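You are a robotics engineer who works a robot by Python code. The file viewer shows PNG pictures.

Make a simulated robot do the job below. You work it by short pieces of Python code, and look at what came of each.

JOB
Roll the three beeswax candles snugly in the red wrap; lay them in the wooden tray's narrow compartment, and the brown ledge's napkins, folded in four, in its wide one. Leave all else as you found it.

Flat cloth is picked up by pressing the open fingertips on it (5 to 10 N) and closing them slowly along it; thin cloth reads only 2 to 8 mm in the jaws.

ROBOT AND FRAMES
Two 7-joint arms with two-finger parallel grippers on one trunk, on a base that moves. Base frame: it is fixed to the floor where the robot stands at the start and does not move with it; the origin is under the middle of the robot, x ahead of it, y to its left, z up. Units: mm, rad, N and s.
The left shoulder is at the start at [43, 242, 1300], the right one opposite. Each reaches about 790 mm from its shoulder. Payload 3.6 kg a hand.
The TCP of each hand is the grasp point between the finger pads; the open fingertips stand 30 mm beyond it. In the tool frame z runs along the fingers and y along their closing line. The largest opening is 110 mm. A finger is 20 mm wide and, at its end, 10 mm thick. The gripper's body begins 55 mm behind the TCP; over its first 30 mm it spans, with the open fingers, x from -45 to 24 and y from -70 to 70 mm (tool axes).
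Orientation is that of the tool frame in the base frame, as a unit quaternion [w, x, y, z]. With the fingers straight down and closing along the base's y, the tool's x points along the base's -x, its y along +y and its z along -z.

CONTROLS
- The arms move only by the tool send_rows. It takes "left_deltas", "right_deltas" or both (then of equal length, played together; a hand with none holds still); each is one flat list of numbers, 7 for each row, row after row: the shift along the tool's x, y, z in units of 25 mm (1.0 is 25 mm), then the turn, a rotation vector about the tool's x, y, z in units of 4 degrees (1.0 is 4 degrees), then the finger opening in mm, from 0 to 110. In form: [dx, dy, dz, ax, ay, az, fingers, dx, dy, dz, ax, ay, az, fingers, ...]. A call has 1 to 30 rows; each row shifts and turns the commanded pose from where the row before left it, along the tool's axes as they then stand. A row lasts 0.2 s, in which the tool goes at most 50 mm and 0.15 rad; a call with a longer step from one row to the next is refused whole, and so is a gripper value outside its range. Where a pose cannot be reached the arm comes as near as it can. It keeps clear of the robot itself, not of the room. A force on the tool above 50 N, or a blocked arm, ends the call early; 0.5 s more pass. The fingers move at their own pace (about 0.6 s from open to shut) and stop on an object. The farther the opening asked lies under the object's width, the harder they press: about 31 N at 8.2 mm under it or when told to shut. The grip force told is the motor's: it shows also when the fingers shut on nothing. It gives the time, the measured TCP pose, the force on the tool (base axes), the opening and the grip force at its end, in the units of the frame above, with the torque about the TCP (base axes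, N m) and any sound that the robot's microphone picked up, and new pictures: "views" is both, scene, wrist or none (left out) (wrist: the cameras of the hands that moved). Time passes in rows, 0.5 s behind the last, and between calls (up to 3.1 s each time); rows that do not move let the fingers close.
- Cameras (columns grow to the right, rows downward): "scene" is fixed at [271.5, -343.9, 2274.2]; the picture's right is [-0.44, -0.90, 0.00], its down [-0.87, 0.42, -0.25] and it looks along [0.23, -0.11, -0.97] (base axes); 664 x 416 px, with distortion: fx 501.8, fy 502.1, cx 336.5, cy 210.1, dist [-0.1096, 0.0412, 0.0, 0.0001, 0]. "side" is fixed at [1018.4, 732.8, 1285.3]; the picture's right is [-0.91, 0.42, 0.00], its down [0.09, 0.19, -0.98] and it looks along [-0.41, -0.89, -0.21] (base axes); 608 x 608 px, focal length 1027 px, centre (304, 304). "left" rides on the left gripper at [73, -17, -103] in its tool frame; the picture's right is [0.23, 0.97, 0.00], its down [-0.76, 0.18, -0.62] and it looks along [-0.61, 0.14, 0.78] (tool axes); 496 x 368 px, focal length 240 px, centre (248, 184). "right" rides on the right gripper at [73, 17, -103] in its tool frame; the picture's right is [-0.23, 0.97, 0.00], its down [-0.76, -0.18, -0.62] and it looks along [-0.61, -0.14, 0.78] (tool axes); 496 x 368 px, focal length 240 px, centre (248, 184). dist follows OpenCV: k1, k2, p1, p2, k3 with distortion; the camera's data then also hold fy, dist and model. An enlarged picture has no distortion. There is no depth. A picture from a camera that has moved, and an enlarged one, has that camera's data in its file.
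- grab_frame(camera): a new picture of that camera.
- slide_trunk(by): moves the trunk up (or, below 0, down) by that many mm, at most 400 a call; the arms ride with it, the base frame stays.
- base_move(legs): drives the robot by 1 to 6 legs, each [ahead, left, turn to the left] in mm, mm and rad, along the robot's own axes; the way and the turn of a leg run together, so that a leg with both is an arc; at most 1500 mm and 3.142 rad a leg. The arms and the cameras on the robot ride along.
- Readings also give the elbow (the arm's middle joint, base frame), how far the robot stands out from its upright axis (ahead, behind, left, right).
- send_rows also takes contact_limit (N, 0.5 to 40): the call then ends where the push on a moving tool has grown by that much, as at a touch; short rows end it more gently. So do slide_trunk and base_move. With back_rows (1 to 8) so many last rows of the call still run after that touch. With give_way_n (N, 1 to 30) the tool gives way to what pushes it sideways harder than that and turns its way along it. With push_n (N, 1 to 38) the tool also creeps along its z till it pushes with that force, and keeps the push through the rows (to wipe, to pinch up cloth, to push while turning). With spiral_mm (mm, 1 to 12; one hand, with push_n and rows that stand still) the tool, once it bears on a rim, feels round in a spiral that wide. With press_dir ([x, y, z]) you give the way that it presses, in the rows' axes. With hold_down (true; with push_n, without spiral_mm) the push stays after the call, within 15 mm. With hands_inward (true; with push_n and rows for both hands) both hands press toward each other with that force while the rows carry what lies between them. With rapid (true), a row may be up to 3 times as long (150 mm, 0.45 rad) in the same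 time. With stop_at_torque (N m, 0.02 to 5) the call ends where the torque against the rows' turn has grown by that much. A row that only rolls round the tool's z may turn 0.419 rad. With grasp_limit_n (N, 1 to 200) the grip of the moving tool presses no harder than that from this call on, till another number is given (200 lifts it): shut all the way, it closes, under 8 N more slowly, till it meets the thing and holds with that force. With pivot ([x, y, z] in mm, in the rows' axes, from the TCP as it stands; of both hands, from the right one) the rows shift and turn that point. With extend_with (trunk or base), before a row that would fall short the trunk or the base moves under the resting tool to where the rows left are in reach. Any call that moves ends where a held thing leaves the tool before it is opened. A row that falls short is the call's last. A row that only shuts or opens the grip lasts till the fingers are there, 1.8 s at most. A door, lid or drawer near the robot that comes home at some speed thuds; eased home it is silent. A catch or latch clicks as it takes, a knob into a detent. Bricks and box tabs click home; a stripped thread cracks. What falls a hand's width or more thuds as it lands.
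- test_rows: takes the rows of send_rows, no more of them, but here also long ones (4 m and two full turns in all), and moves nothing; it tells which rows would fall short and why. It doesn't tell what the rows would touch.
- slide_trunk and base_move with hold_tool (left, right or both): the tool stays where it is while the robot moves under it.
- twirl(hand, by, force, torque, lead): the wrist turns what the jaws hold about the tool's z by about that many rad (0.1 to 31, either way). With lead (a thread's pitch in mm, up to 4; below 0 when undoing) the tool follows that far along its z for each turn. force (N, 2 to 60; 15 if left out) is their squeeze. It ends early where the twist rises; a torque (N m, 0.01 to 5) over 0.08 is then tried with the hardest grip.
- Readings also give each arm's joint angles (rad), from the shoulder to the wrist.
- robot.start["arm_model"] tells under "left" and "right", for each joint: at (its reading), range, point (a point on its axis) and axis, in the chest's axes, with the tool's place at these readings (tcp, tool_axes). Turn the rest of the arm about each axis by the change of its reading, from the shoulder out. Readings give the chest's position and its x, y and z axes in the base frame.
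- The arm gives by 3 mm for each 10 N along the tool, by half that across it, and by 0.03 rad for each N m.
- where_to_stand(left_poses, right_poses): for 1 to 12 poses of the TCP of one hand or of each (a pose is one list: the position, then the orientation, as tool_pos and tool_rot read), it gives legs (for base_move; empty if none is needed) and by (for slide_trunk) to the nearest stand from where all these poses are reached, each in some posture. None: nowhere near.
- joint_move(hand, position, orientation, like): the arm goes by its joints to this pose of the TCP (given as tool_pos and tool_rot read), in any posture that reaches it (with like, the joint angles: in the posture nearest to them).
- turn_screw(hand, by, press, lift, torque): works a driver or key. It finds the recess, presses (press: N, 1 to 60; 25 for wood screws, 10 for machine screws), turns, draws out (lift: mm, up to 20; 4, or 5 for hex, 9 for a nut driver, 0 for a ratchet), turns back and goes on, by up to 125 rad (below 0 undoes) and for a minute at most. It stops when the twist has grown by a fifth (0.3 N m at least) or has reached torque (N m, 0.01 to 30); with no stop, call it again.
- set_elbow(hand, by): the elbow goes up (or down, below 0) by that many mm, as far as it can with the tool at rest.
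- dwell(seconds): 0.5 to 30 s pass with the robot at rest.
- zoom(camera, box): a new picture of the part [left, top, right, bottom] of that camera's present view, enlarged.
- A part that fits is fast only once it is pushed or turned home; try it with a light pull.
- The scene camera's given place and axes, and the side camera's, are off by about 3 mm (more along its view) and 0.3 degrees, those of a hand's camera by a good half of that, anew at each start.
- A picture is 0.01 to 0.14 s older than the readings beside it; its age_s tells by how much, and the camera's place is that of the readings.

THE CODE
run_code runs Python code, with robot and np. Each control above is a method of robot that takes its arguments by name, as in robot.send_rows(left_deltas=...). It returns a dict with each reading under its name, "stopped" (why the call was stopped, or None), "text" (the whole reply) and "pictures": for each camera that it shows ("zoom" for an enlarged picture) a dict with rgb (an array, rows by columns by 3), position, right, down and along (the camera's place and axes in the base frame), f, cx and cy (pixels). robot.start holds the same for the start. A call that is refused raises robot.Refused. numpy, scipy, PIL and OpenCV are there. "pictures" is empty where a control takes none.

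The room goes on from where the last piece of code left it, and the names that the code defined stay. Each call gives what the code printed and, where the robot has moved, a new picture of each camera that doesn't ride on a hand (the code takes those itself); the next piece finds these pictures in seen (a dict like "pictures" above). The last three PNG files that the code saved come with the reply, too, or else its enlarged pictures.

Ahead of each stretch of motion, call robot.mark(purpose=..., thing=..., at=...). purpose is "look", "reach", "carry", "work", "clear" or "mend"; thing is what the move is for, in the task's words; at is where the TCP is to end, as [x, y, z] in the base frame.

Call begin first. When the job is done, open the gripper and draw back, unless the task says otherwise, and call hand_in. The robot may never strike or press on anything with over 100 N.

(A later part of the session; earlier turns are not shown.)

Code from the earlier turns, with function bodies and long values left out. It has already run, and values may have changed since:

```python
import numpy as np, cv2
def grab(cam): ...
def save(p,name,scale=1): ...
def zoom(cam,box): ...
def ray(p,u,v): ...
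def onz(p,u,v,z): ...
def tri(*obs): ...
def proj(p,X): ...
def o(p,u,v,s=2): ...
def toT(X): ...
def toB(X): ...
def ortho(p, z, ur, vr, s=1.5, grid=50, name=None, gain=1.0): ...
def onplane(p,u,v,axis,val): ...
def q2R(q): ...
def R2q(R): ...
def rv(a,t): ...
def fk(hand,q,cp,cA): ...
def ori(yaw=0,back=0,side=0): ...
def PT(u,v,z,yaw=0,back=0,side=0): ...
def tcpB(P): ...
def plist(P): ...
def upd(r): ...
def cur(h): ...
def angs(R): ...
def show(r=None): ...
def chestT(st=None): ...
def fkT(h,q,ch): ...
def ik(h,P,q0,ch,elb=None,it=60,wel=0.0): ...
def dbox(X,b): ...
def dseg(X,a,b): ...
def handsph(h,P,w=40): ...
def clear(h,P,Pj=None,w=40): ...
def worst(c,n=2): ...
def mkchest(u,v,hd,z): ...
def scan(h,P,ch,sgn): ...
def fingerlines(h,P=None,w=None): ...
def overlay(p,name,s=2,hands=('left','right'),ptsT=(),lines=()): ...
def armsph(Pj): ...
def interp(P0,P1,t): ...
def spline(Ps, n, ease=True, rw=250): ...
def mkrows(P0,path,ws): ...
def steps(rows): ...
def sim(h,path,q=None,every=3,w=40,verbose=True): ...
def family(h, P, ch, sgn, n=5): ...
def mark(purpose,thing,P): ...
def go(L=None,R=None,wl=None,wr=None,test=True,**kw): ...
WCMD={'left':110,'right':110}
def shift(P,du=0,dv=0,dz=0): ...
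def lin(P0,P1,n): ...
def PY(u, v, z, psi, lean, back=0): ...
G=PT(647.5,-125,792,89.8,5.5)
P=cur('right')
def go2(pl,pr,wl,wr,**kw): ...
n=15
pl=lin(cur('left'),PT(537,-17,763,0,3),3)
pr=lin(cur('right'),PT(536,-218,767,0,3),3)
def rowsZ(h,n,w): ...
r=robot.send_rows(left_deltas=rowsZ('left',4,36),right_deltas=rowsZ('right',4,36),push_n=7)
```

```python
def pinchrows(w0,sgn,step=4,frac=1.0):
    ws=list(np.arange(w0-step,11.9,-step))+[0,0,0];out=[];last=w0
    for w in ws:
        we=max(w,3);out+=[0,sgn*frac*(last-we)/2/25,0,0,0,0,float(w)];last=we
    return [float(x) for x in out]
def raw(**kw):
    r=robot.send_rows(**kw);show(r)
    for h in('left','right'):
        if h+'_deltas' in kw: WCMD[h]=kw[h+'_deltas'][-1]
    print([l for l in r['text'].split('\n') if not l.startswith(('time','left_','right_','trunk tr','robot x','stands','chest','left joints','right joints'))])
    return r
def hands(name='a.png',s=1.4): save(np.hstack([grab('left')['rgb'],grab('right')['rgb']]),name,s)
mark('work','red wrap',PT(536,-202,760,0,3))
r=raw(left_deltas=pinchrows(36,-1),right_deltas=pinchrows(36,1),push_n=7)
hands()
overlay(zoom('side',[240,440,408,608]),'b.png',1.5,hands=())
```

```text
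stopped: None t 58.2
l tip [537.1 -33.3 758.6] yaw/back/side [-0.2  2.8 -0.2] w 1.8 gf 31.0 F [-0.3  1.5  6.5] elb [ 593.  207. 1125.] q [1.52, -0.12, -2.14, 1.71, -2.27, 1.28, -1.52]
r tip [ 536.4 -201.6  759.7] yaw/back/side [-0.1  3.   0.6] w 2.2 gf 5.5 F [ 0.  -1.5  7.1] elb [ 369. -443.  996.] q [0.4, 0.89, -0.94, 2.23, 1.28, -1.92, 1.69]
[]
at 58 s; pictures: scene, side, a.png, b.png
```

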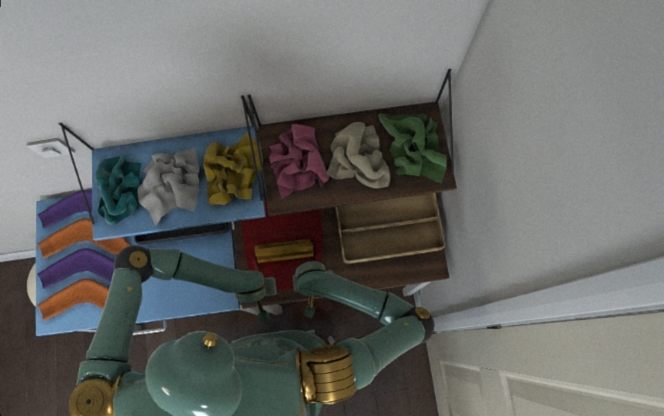

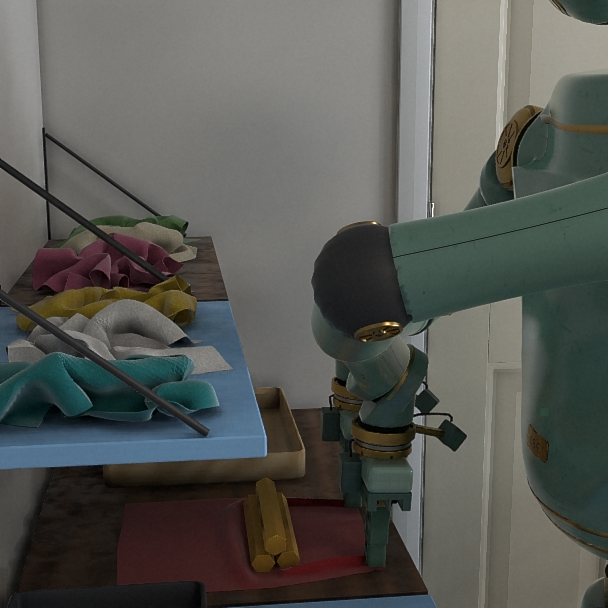

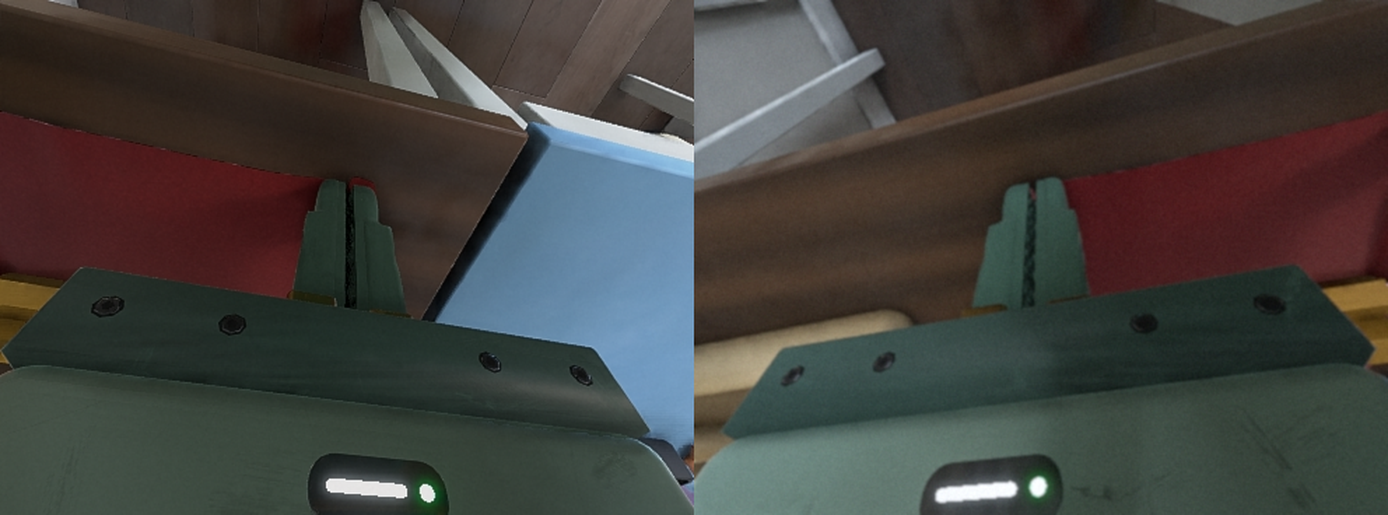

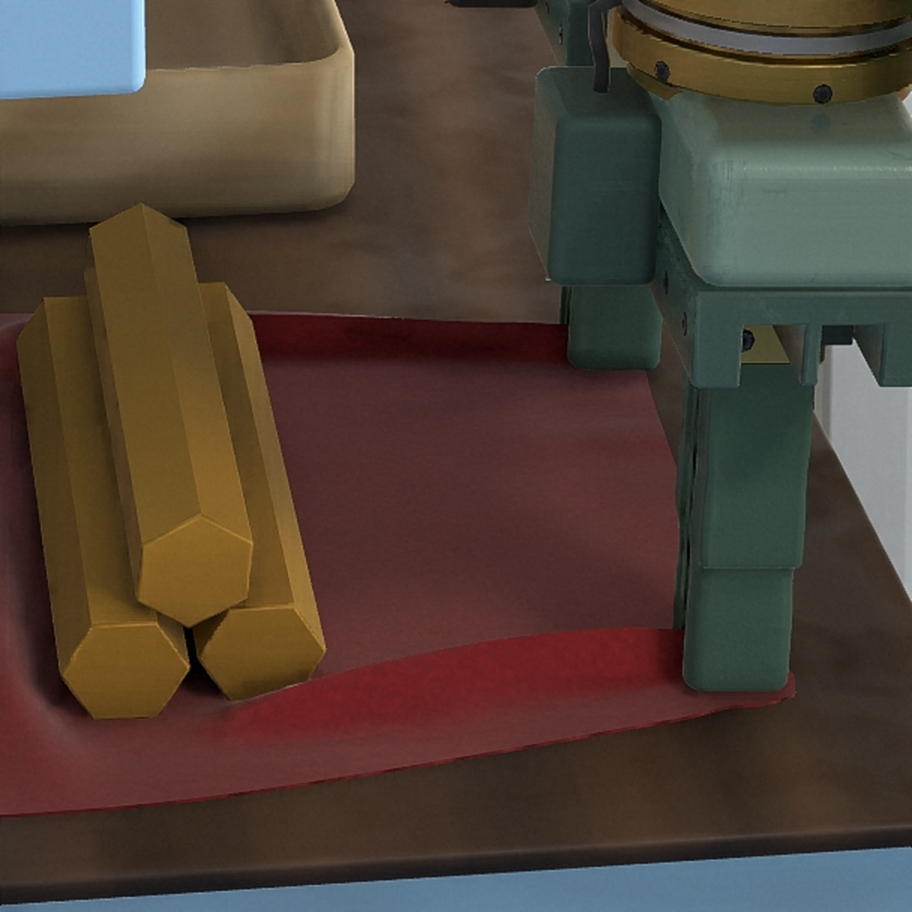

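```python
def both(way,vl,vr,n,dzl=-1.0,dul=1.0,ease=True):
    pl=spline([cur('left')]+[PT(u+dul,vl,z+dzl,0,b) for u,z,b in way],n,ease=ease)
    pr=spline([cur('right')]+[PT(u,vr,z,0,b) for u,z,b in way],n,ease=ease)
    return pl,pr
way=[(539,780,3),(549,803,3),(578,831,4),(611,840,7),(644,832,11)]
pl,pr=both(way,-33.3,-201.6,14)
sim('left',pl,verbose=False);sim('right',pr,verbose=False)
mark('work','red wrap',PT(662,-202,812,0,12))
r=go2(pl,pr,0,0)
hands()
overlay(zoom('side',[200,420,388,608]),'b.png',1.5,hands=())
overlay(zoom('scene',[230,215,340,305]),'c.png',1.5,hands=())
```

```text
left min [('ledge', (35, 'h0', 13)), ('table', (84, 'h27', 0)), ('rod', (95, 'h0', 13)), ('bin', (145, 'h23', 13))]
right min [('ledge', (36, 'h0', 13)), ('tray', (76, 'h7', 0)), ('table', (85, 'h28', 0)), ('rod', (97, 'h0', 13))]
stopped: None t 61.6
l tip [644.3 -32.8 828.6] yaw/back/side [ 0.4 11.   0.2] w 1.8 gf 30.9 F [-0.2 -0.1 -0.2] elb [ 604.  222. 1185.] q [1.71, -0.06, -2.08, 1.63, -2.17, 1.29, -1.7]
r tip [ 644.  -201.5  830.3] yaw/back/side [ 0.1 10.6 -0.4] w 2.2 gf 5.6 F [-0.   0.4  0.1] elb [ 427. -429. 1009.] q [0.66, 0.82, -0.85, 2.13, 1.47, -2.03, 1.65]
["left joints allow a turn about the tool's z of: [1.396, -5.061]", "right joints allow a turn about the tool's z of: [1.396, -4.538]"]
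left err [-0.7  0.5 -2.4] [('ledge', (36, 'h0')), ('rod', (96, 'h0')), ('bin', (143, 'h23'))]
right err [ 0.   0.1 -1.7] [('ledge', (35, 'h0')), ('rod', (97, 'h0')), ('tray', (120, 'h9'))]
at 62 s; pictures: scene, side, a.png, b.png, c.png
```

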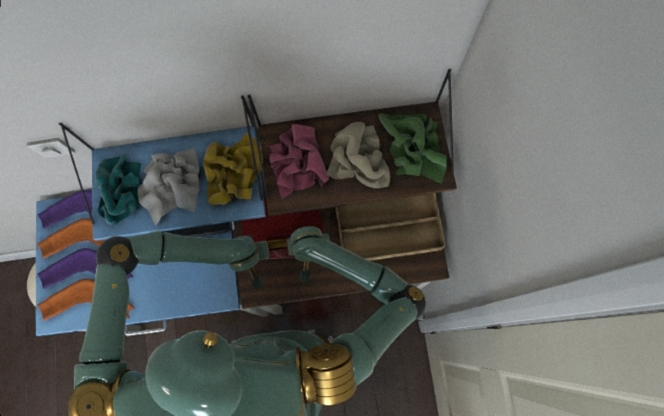

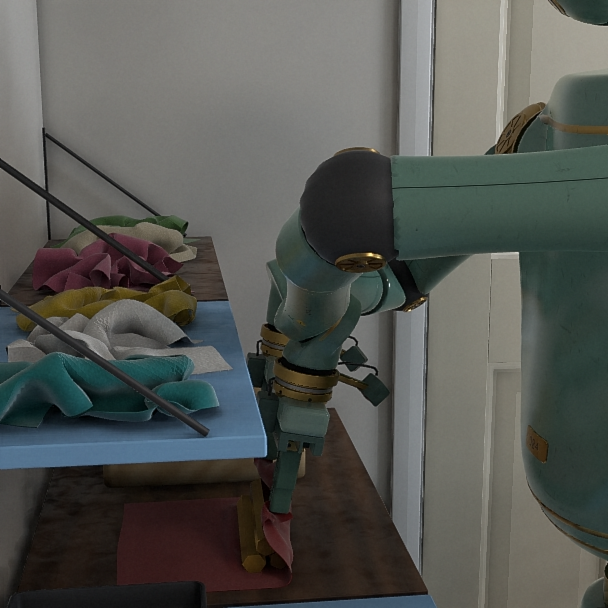

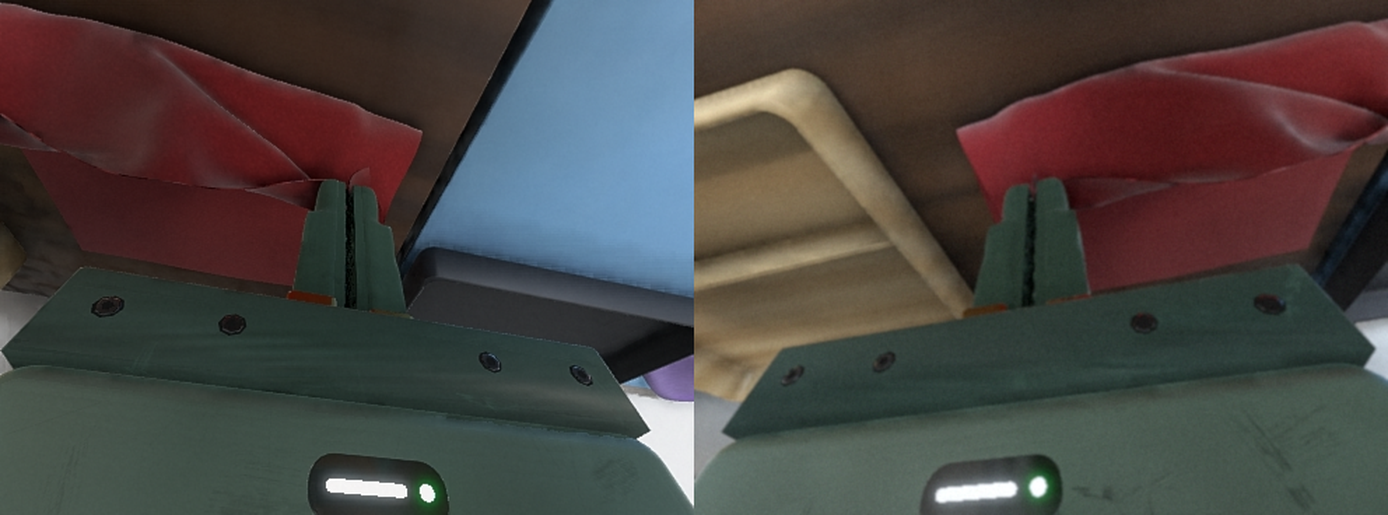

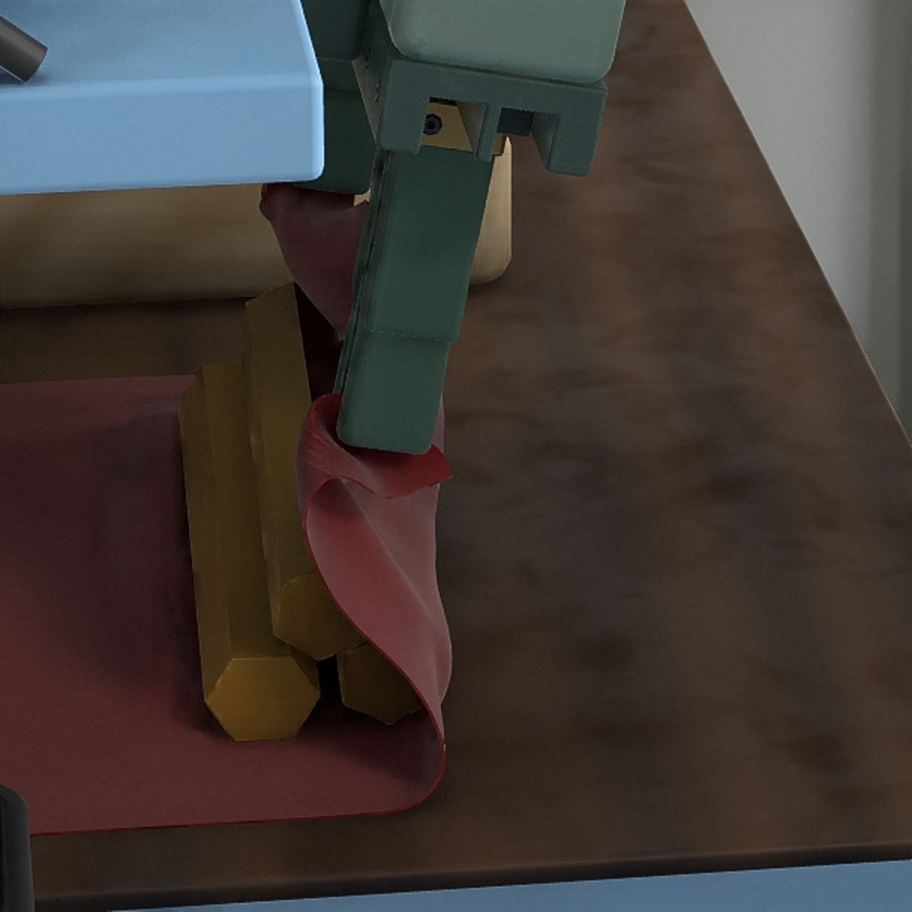

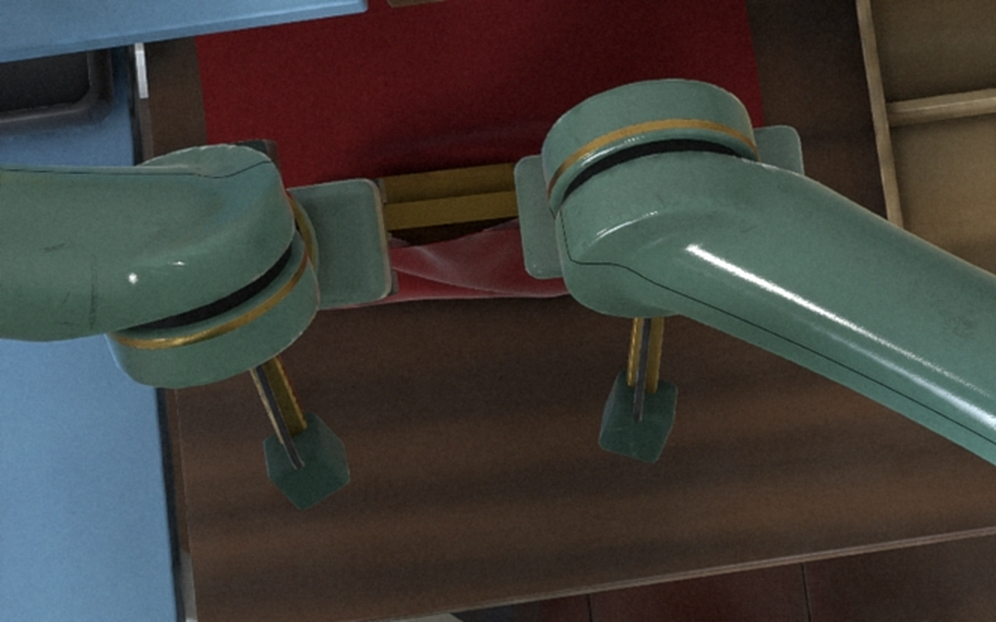

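```python
way=[(660,823,14),(672,814,16),(678,811,17)]
pl,pr=both(way,-34.5,-200.5,6)
sim('left',pl,verbose=False);sim('right',pr,verbose=False)
r=go2(pl,pr,0,0)
hands()
overlay(zoom('side',[190,460,338,608]),'b.png',1.5,hands=())
overlay(zoom('scene',[230,215,340,305]),'c.png',1.5,hands=())
```

```text
left min [('ledge', (24, 'h0', 5)), ('rod', (86, 'h0', 5)), ('bin', (114, 'h23', 5)), ('table', (125, 'h27', 5))]
right min [('ledge', (25, 'h0', 5)), ('rod', (89, 'h0', 5)), ('tray', (99, 'h9', 5)), ('table', (126, 'h27', 5))]
stopped: None t 63.3
l tip [679.  -34.  809.8] yaw/back/side [-0.1 17.1 -0.1] w 1.8 gf 31.3 F [-0.1 -0.  -0.2] elb [ 602.  211. 1174.] q [1.68, -0.1, -2.13, 1.53, -2.27, 1.25, -1.67]
r tip [ 677.9 -200.6  809.9] yaw/back/side [-0.1 17.2  0.1] w 2.2 gf 6.0 F [-0.4  0.2  0.1] elb [ 423. -418.  994.] q [0.61, 0.77, -0.84, 2.05, 1.23, -1.88, 1.52]
["left joints allow a turn about the tool's z of: [1.571, -5.061]", "right joints allow a turn about the tool's z of: [2.094, -4.712]"]
left err [-0.   0.5 -0.2] [('ledge', (24, 'h0')), ('rod', (87, 'h0')), ('bin', (114, 'h23'))]
right err [-0.1 -0.1 -1.1] [('ledge', (26, 'h0')), ('rod', (90, 'h0')), ('tray', (98, 'h9'))]
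at 63 s; pictures: scene, side, a.png, b.png, c.png
```

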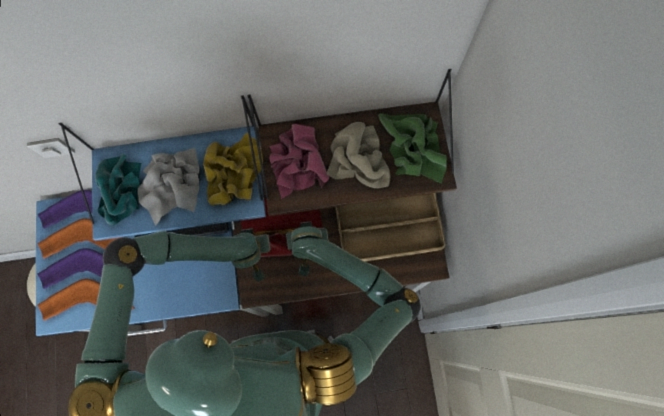

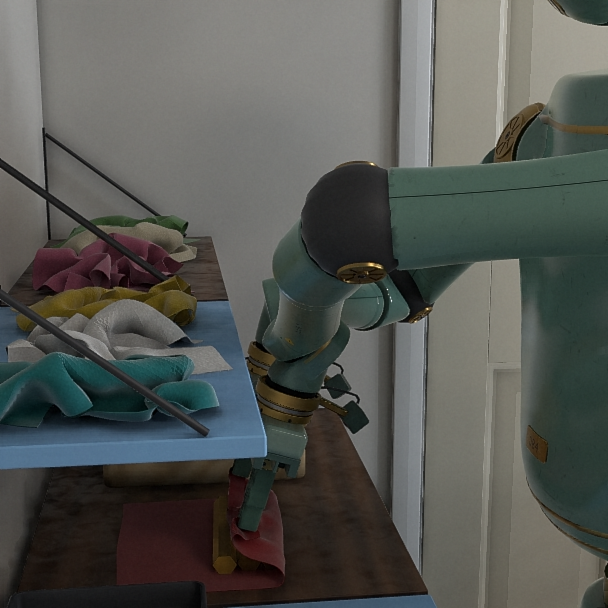

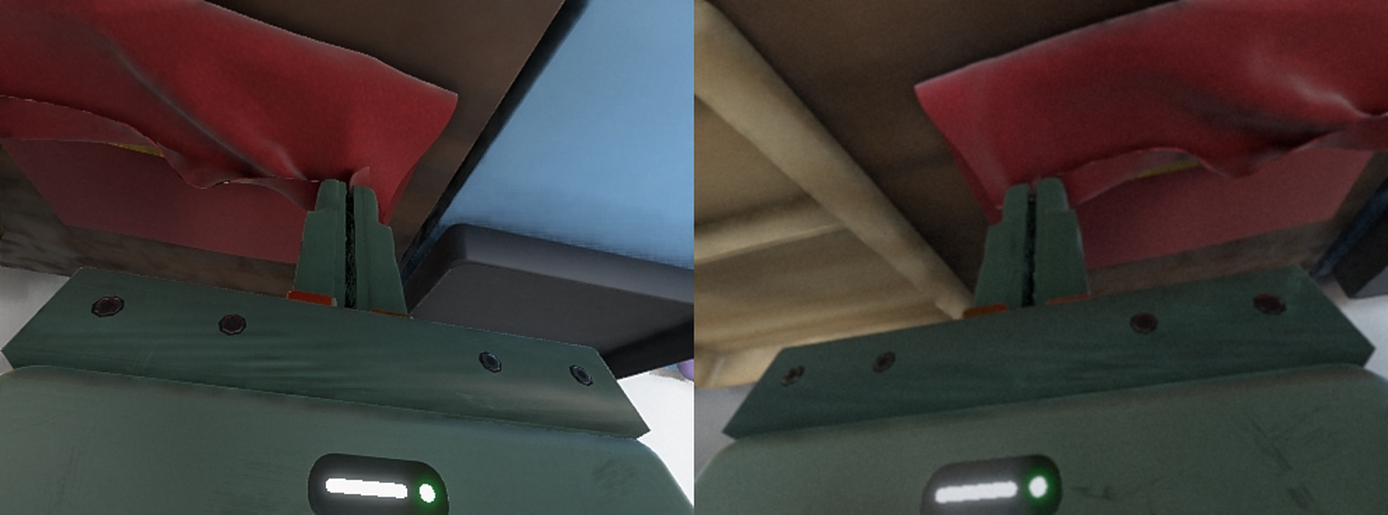

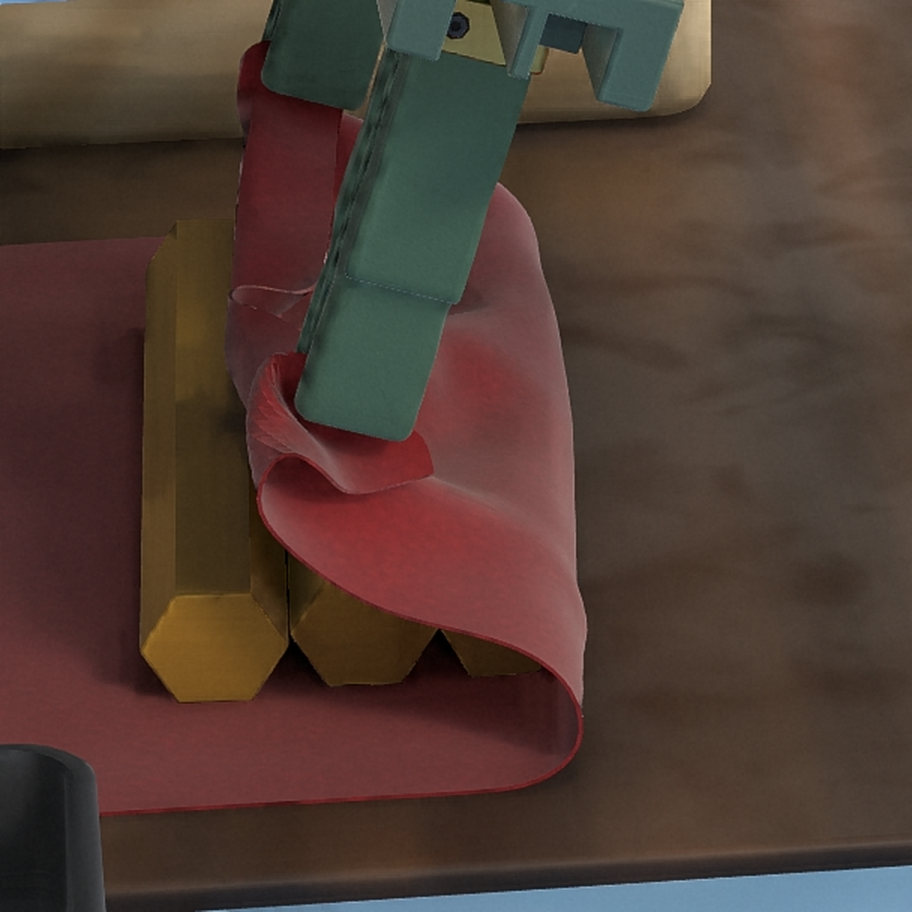

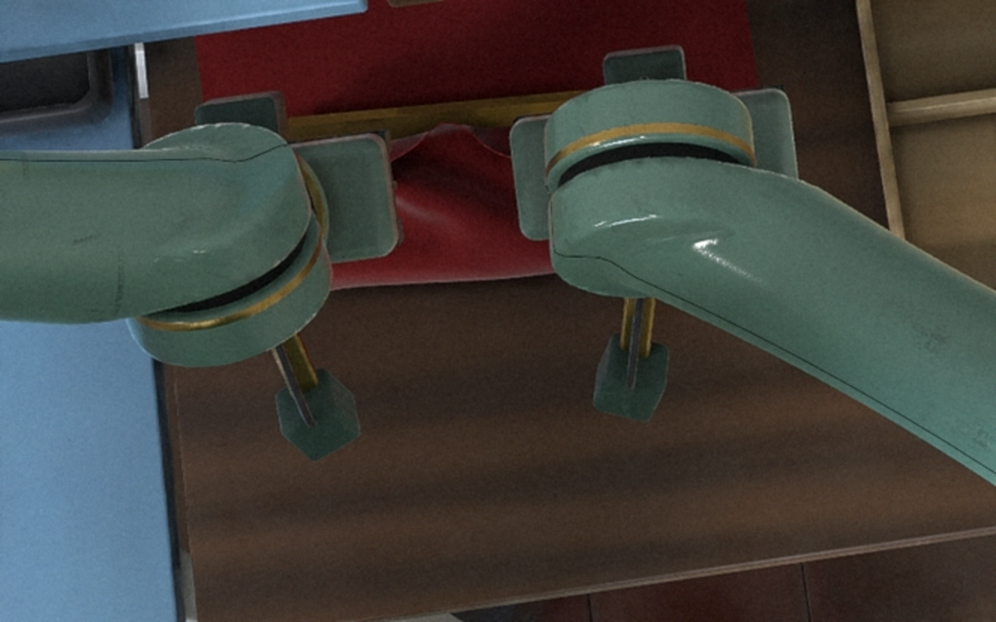

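```python
mark('mend','red wrap',PT(535,-202,765,0,3))
way=[(650,826,12),(615,830,7),(580,818,4),(552,793,3),(539,773,3),(535,765,3)]
pl,pr=both(way,-33.3,-201.6,14)
r=go2(pl,pr,0,0)
overlay(zoom('side',[200,420,408,608]),'a.png',1.2,hands=())
# open with the outer fingers sweeping back out
PL,PR=cur('left'),cur('right')
r=go2([shift(PL,0,5,0),shift(PL,0,12,1),shift(PL,0,15,8),shift(PL,0,16,22)],[shift(PR,0,-5,0),shift(PR,0,-12,1),shift(PR,0,-15,8),shift(PR,0,-16,22)],[20,36,36,36],[20,36,36,36])
overlay(zoom('side',[200,420,408,608]),'b.png',1.5,hands=())
hands('c.png')
```

```text
stopped: None t 66.6
l tip [537.  -33.1 764.3] yaw/back/side [-0.3  3.1  0.1] w 1.8 gf 31.3 F [0.2 0.1 0. ] elb [ 595.  207. 1131.] q [1.54, -0.12, -2.14, 1.73, -2.27, 1.28, -1.51]
r tip [ 534.7 -201.4  765.5] yaw/back/side [ 0.1  3.1 -0.3] w 2.2 gf 6.0 F [-0.   0.4  0.3] elb [ 368. -447.  999.] q [0.4, 0.9, -0.93, 2.25, 1.3, -1.91, 1.69]
["left joints allow a turn about the tool's z of: [1.745, -4.887]", "right joints allow a turn about the tool's z of: [1.92, -4.712]"]
left err [1.  0.2 0.3] [('ledge', (72, 'a10')), ('table', (83, 'h28')), ('rod', (146, 'a9'))]
right err [-0.3  0.2  0.5] [('tray', (75, 'h7')), ('table', (84, 'h27')), ('ledge', (121, 'h0'))]
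stopped: None t 67.8
l tip [536.7 -17.2 786.6] yaw/back/side [-0.2  3.2  0.2] w 35.8 gf 0.0 F [-0.1 -0.1 -0.1] elb [ 602.  223. 1150.] q [1.6, -0.06, -2.13, 1.83, -2.26, 1.29, -1.49]
r tip [ 535.2 -217.8  787.8] yaw/back/side [ 0.1  3.1 -0.3] w 36.0 gf 0.0 F [-0.2  0.4  0.2] elb [ 368. -462. 1019.] q [0.42, 0.98, -0.89, 2.31, 1.38, -1.91, 1.69]
["left joints allow a turn about the tool's z of: [1.745, -4.887]", "right joints allow a turn about the tool's z of: [1.396, -4.712]"]
left err [-0.3 -0.1  0.3] [('ledge', (78, 'a11')), ('table', (105, 'h28')), ('rod', (142, 'a9'))]
right err [ 0.5 -0.4  0.3] [('tray', (87, 'h7')), ('frame', (105, 'a9')), ('table', (107, 'h27'))]
at 68 s; pictures: scene, side, a.png, b.png, c.png
```

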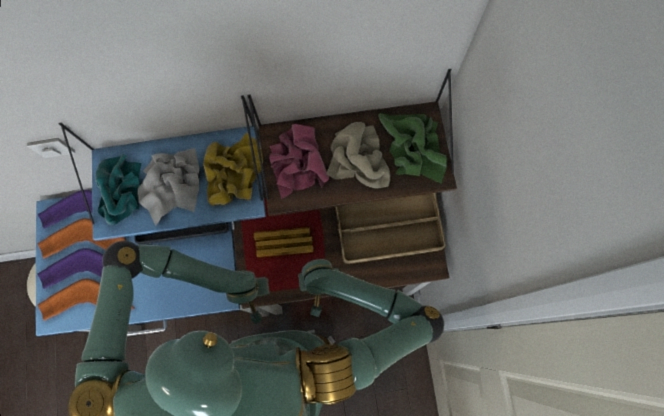

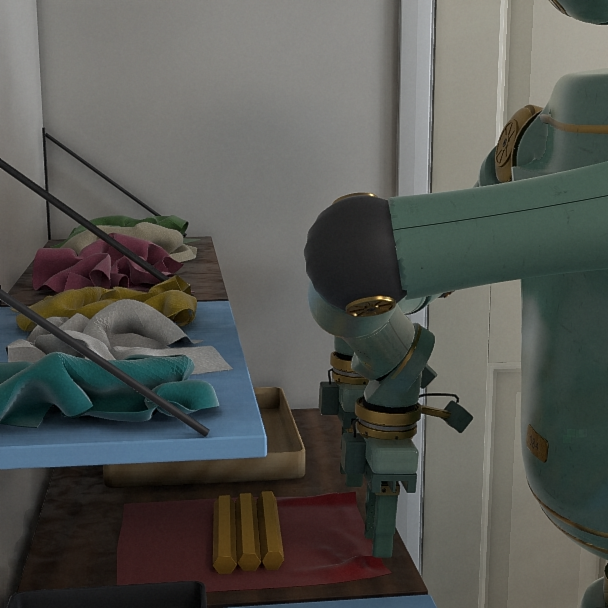

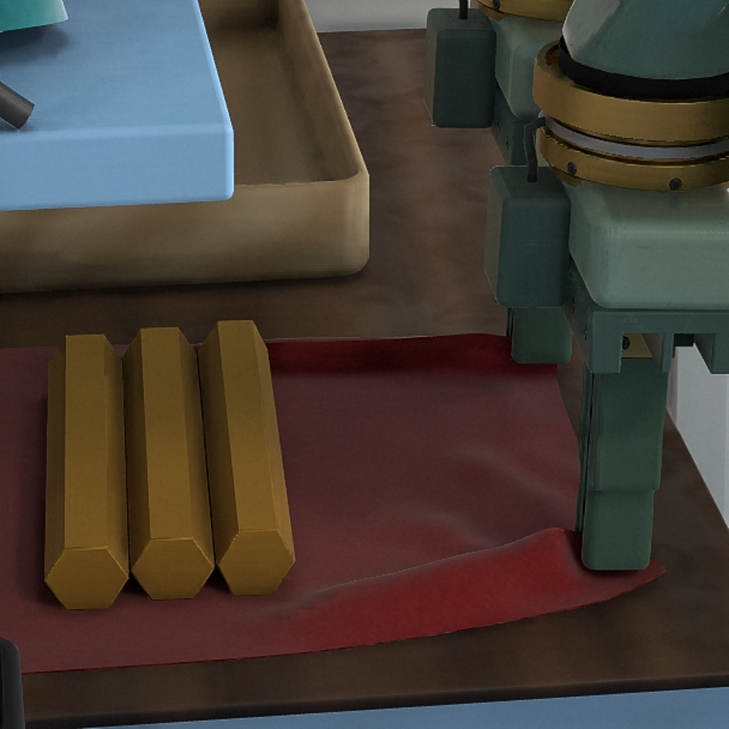

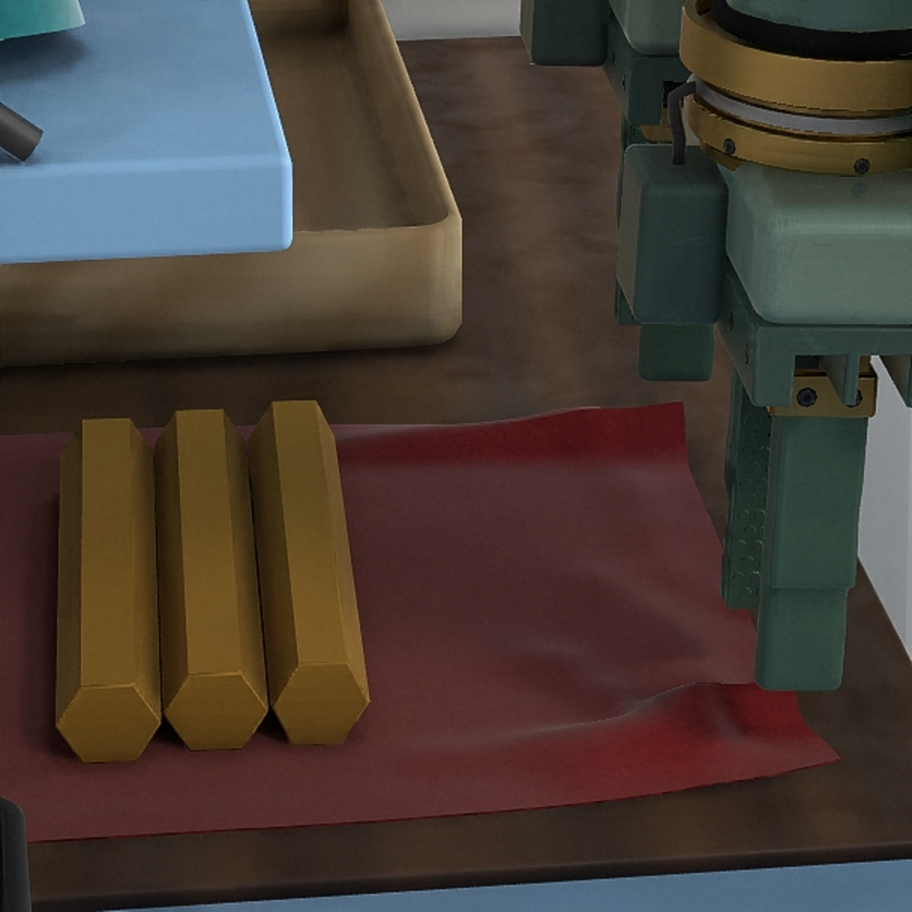

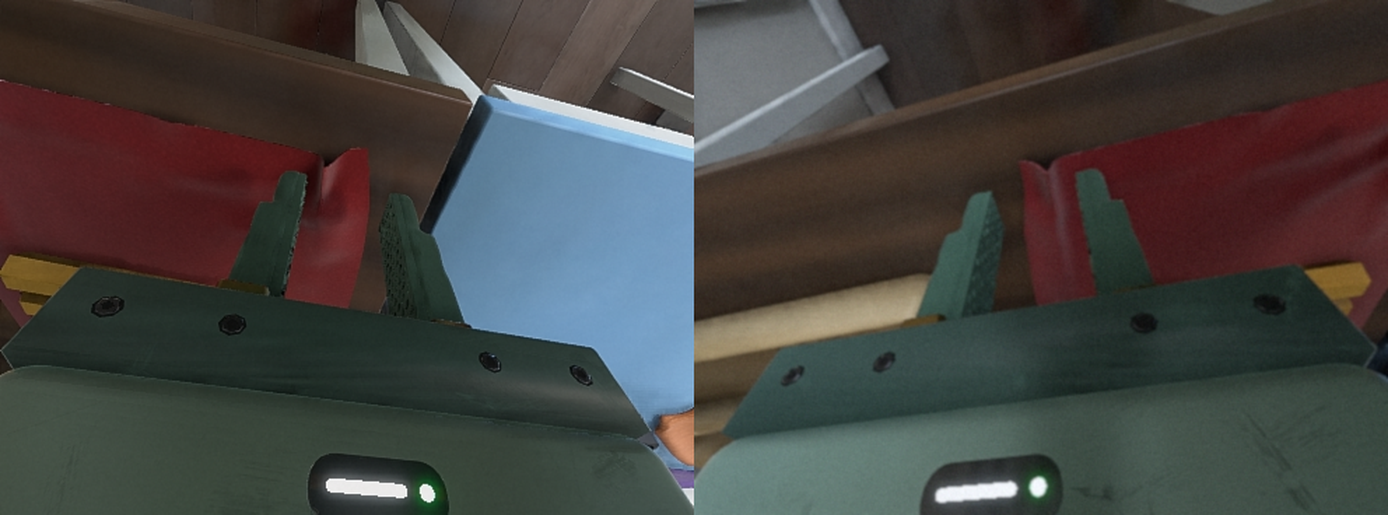

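```python
Zs=zoom('side',[200,500,300,600]);save(Zs,'a.png',1.2)
print([onplane(Zs,a/1.2,b/1.2,1,-36).round(1) for a,b in [(100,470),(265,465),(430,460),(600,450)]])
m=(Zs['rgb'][...,0].astype(int)-Zs['rgb'][...,2]>45)&(Zs['rgb'][...,1].astype(int)-Zs['rgb'][...,2]>25)
ys,xs=np.nonzero(m[350:]);print(xs.min(),xs.max(),onplane(Zs,xs.min(),390,1,-36),onplane(Zs,xs.max()+1,380,1,-36))
n=15
pr=spline([cur('right'),PT(560,-215,815,12,7),PT(640,-165,825,60,20),PT(712,-126,810,88,29),PT(721,-123,802,90,30)],n)
pl=spline([cur('left'),PT(538,0,815,0,3),PT(545,85,850,0,3)],n-6);pl+=[pl[-1]]*6
sim('left',pl,verbose=False);sim('right',pr,verbose=False)
mark('mend','beeswax candle',PT(721,-123,798,90,30))
r=go2(pl,pr,36,30)
overlay(zoom('side',[170,450,320,600]),'b.png',1.3,hands=('right',))
```

```text
[array([718.5, -36. , 770.1]), array([693.8, -36. , 769.3]), array([668.9, -36. , 768.6]), array([643.1, -36. , 768.7])]
78 512 [719.5 -36.  770.4] [640.8 -36.  767.6]
left min [('ledge', (80, 'a11', 0)), ('table', (114, 'h28', 0)), ('rod', (142, 'a9', 0)), ('bin', (187, 'h5', 0))]
right min [('ledge', (36, 'h0', 14)), ('rod', (78, 'h0', 14)), ('table', (91, 'h23', 14)), ('tray', (94, 'h7', 0))]
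stopped: None t 71.4
l tip [544.7  84.9 849.7] yaw/back/side [0.3 3.  0.1] w 35.8 gf 0.1 F [-0.1 -0.   0.1] elb [ 602.  329. 1209.] q [1.79, 0.28, -2.13, 2.19, -2.26, 1.31, -1.52]
r tip [ 720.8 -122.3  801.3] yaw/back/side [89.8 29.6  0.2] w 30.0 gf 0.1 F [-0.2  0.4  0. ] elb [ 469. -374.  991.] q [0.79, 0.61, -1.15, 1.93, 0.89, -1.71, 0.1]
["left joints allow a turn about the tool's z of: [1.92, -5.061]", "right joints allow a turn about the tool's z of: [3.316, -3.84]"]
left err [-0.3 -0.1 -0.3] [('ledge', (105, 'a14')), ('rod', (149, 'a10')), ('table', (169, 'h28'))]
right err [-0.2  0.7 -0.7] [('ledge', (35, 'h0')), ('rod', (77, 'h0')), ('table', (91, 'h23'))]
at 71 s; pictures: scene, side, a.png, b.png
```

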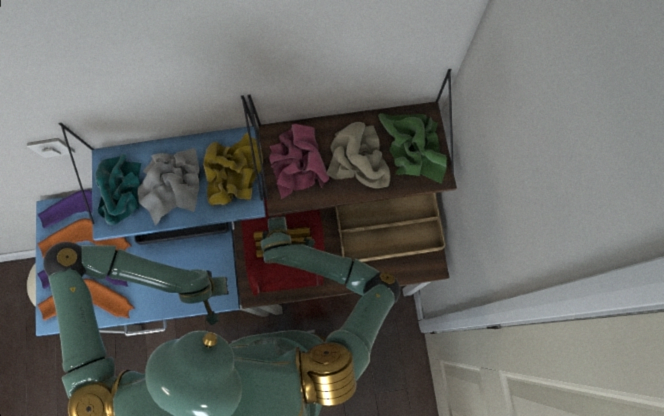

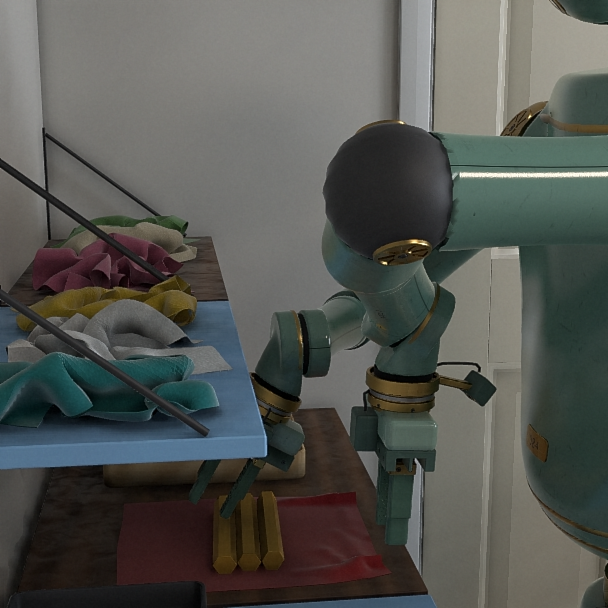

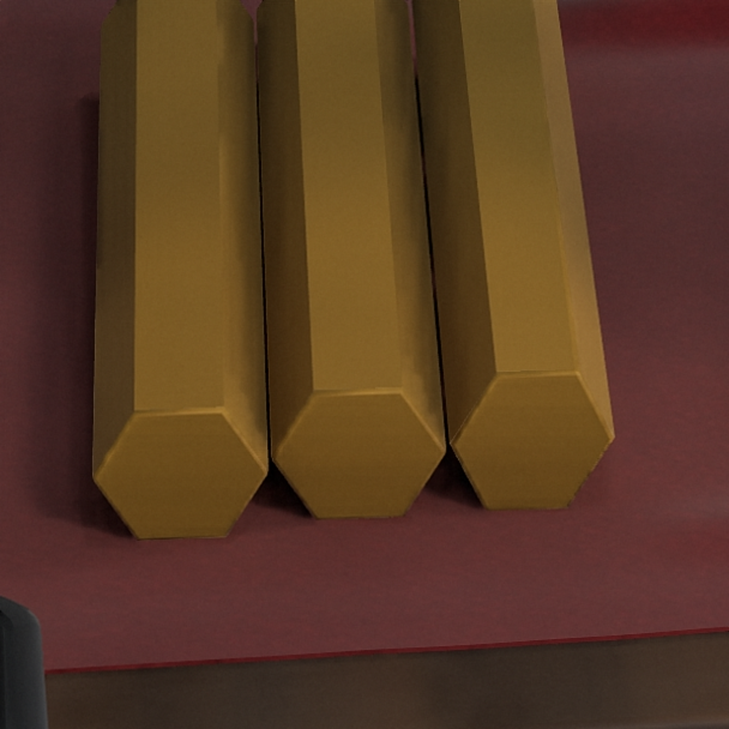

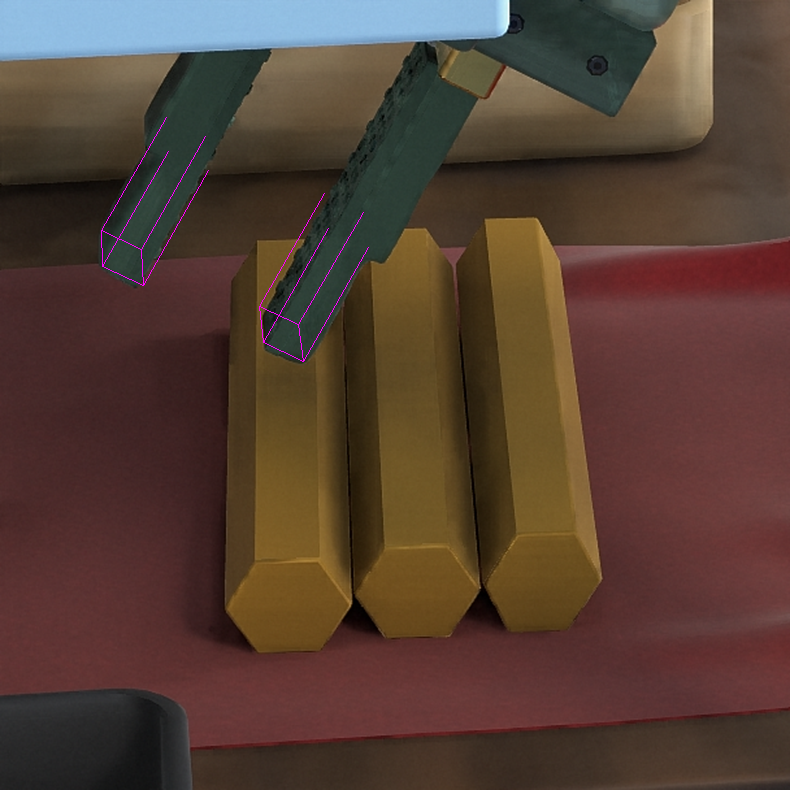

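```python
P=cur('right')
r=go(R=[shift(P,4,0,0),shift(P,4,0,-2),shift(P,4,0,-4),shift(P,4,0,-6),shift(P,4,0,-8)],wr=30,contact_limit=1.5)
P=cur('right')
r=go(R=[shift(P,3,0,-.4),shift(P,9,0,-.4),shift(P,16,0,-.4),shift(P,22.5,0,-.4),shift(P,22.5,0,3),shift(P,10,0,3),shift(P,-4,0,2)],wr=30)
overlay(zoom('side',[170,450,320,600]),'b.png',1.3,hands=('right',))
```

```text
stopped: stopped in row 5 (right hand): the force on the tool changed by as much as was asked; the commanded pose now lies on the row's line, as far along as the tool got t 73.3
l tip [544.8  84.9 849.6] yaw/back/side [0.3 2.9 0.1] w 35.8 gf 0.1 F [-0.1 -0.   0. ] elb [ 602.  329. 1209.] q [1.79, 0.28, -2.13, 2.19, -2.26, 1.31, -1.52]
r tip [ 725.2 -122.7  793.3] yaw/back/side [89.8 29.6  0.2] w 30.0 gf 0.0 F [-0.3  0.3  0.6] elb [ 469. -371.  990.] q [0.78, 0.6, -1.16, 1.9, 0.87, -1.68, 0.08]
["right joints allow a turn about the tool's z of: [3.316, -3.84]", "stopped in row 5 (right hand): the force on the tool changed by as much as was asked; the commanded pose now lies on the row's line, as far along as the tool got"]
right err [ 0.3 -0.4  0. ] [('ledge', (35, 'h0')), ('rod', (77, 'h0')), ('table', (83, 'h23'))]
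stopped: None t 75.1
l tip [544.7  85.  849.6] yaw/back/side [0.3 2.9 0.1] w 35.8 gf 0.0 F [-0.1 -0.   0. ] elb [ 601.  330. 1209.] q [1.79, 0.28, -2.13, 2.19, -2.26, 1.31, -1.52]
r tip [ 720.9 -122.6  794.8] yaw/back/side [89.8 29.8  0.2] w 30.0 gf 0.0 F [0.1 0.3 0.1] elb [ 467. -373.  989.] q [0.78, 0.61, -1.15, 1.92, 0.87, -1.69, 0.09]
["right joints allow a turn about the tool's z of: [3.316, -3.84]"]
right err [-0.3  0.1 -0.6] [('ledge', (38, 'h0')), ('rod', (81, 'h0')), ('table', (84, 'h23'))]
at 75 s; pictures: scene, side, b.png
```

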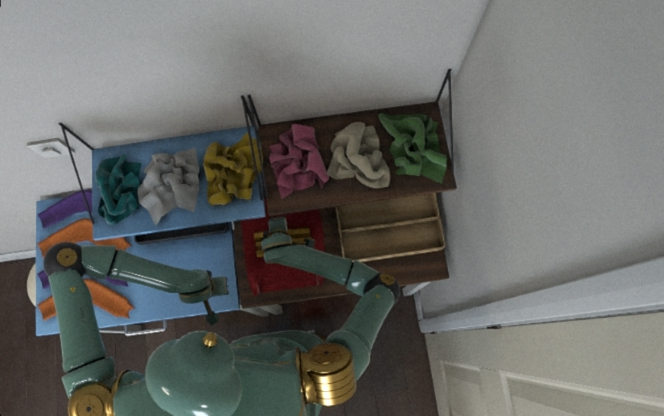

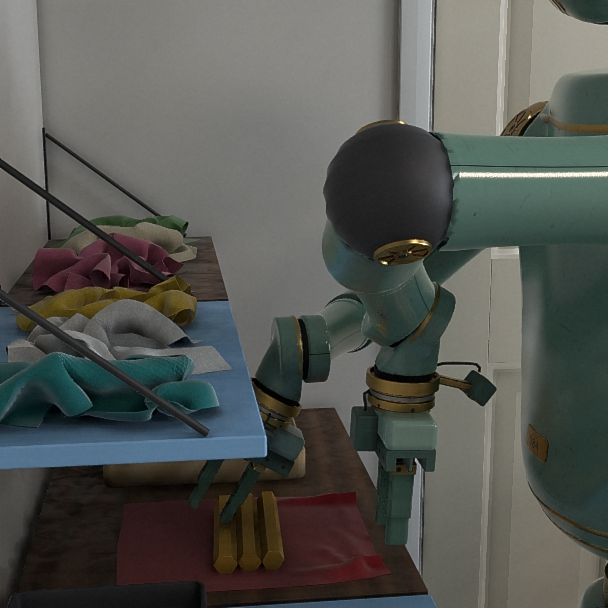

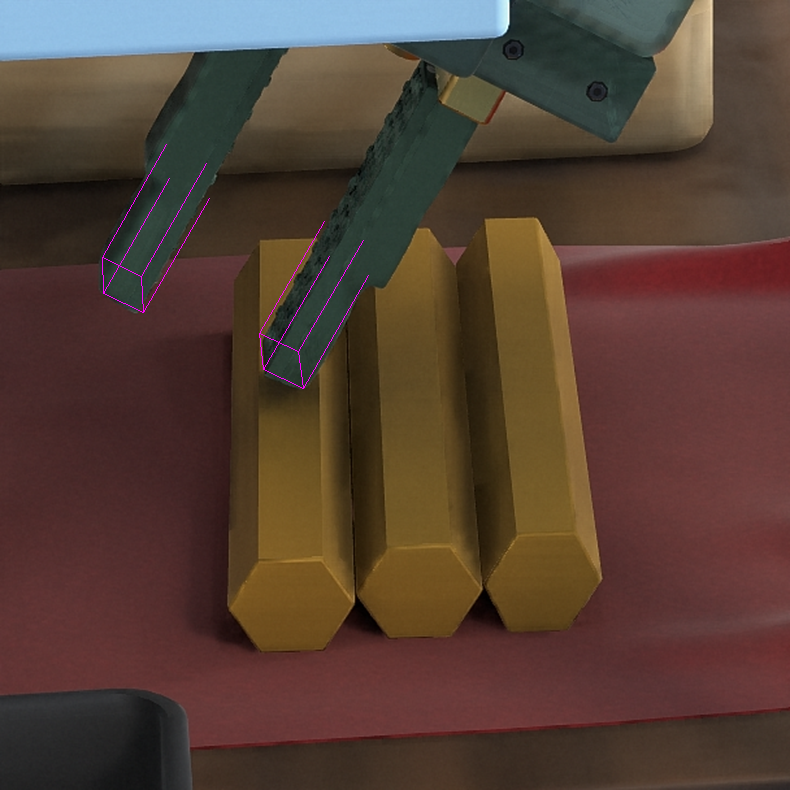

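```python
P=cur('right')
r=go(R=[shift(P,3,0,-.5),shift(P,3.5,0,-2.8),shift(P,5,0,-3),shift(P,11,0,-3),shift(P,18,0,-3),shift(P,25,0,-3),shift(P,26,0,-3)],wr=30)
overlay(zoom('side',[170,450,320,600]),'b.png',1.3,hands=('right',))
```

```text
stopped: None t 76.9
l tip [544.8  84.8 849.7] yaw/back/side [0.2 3.1 0.2] w 35.8 gf 0.0 F [-0.1 -0.   0. ] elb [ 602.  329. 1209.] q [1.79, 0.28, -2.13, 2.19, -2.26, 1.31, -1.52]
r tip [ 747.  -123.2  791.9] yaw/back/side [89.8 29.7  0.3] w 30.0 gf 0.0 F [0.1 0.3 0.2] elb [ 479. -364.  992.] q [0.82, 0.58, -1.14, 1.82, 0.87, -1.63, 0.02]
["right joints allow a turn about the tool's z of: [3.316, -3.84]"]
right err [ 0.1 -0.6  0.2] [('ledge', (19, 'h0')), ('rod', (59, 'h0')), ('table', (81, 'h23'))]
at 77 s; pictures: scene, side, b.png
```

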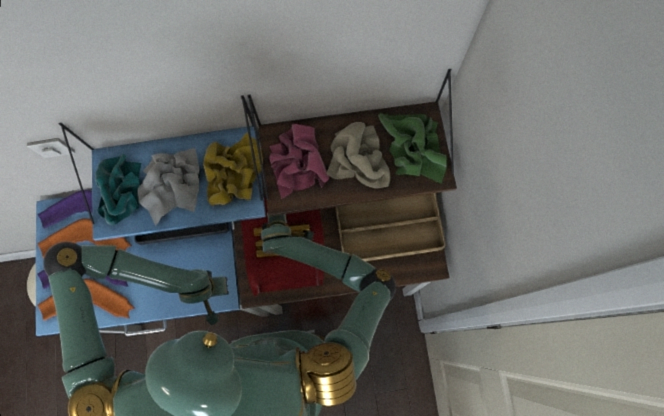

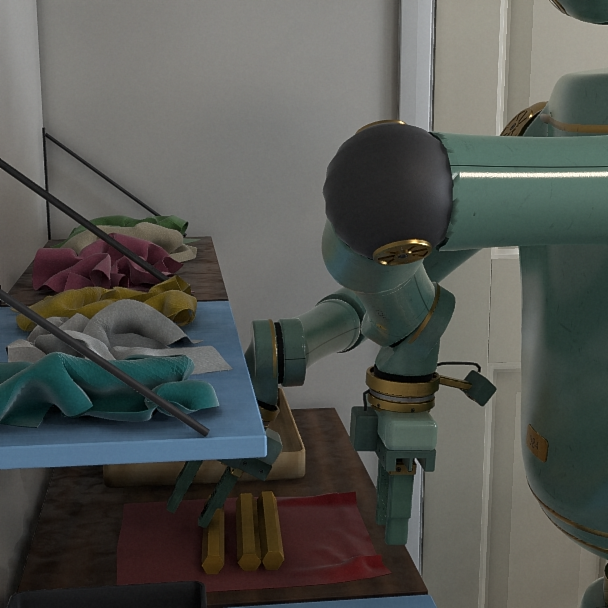

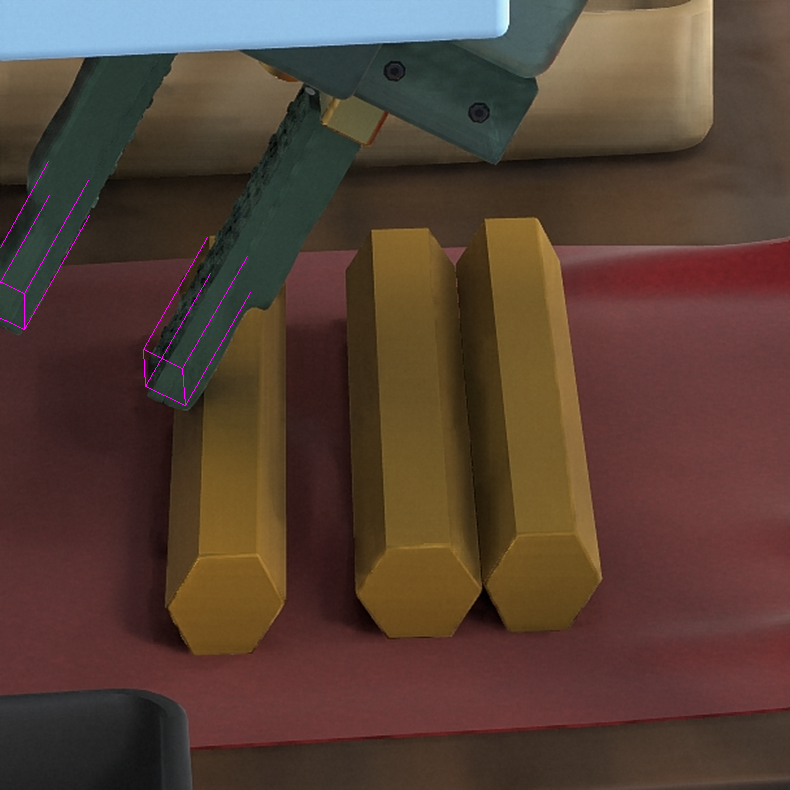

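```python
def K(u,z,w=30): return PT(u+(w/2+10)*.866,-123,z+(w/2+10)*.5,90,30)
P=cur('right')
path=[shift(P,0,0,7),K(712,787),K(698,786),K(695,779),K(692,773),K(687,769),K(682.5,767.5),K(682.5,767.5),K(691,766),K(697.5,762.5),K(698.5,761.5)]
r=go(R=path,wr=30,grasp_limit_n=14)
overlay(zoom('side',[170,450,320,600]),'a.png',1.3,hands=('right',))
```

```text
stopped: None t 79.5
l tip [544.8  84.8 849.7] yaw/back/side [0.2 3.1 0.2] w 35.8 gf 0.0 F [-0.1 -0.   0. ] elb [ 602.  329. 1209.] q [1.79, 0.28, -2.13, 2.19, -2.26, 1.31, -1.52]
r tip [ 720.4 -122.8  774.3] yaw/back/side [89.9 30.1  0.1] w 30.0 gf 0.0 F [-0.2  0.3 -0.2] elb [ 462. -371.  983.] q [0.75, 0.6, -1.17, 1.87, 0.79, -1.62, 0.07]
["right joints allow a turn about the tool's z of: [3.316, -3.84]"]
right err [0.2 0.2 0.3] [('ledge', (52, 'h0')), ('table', (63, 'h23')), ('rod', (93, 'h0'))]
at 80 s; pictures: scene, side, a.png
```

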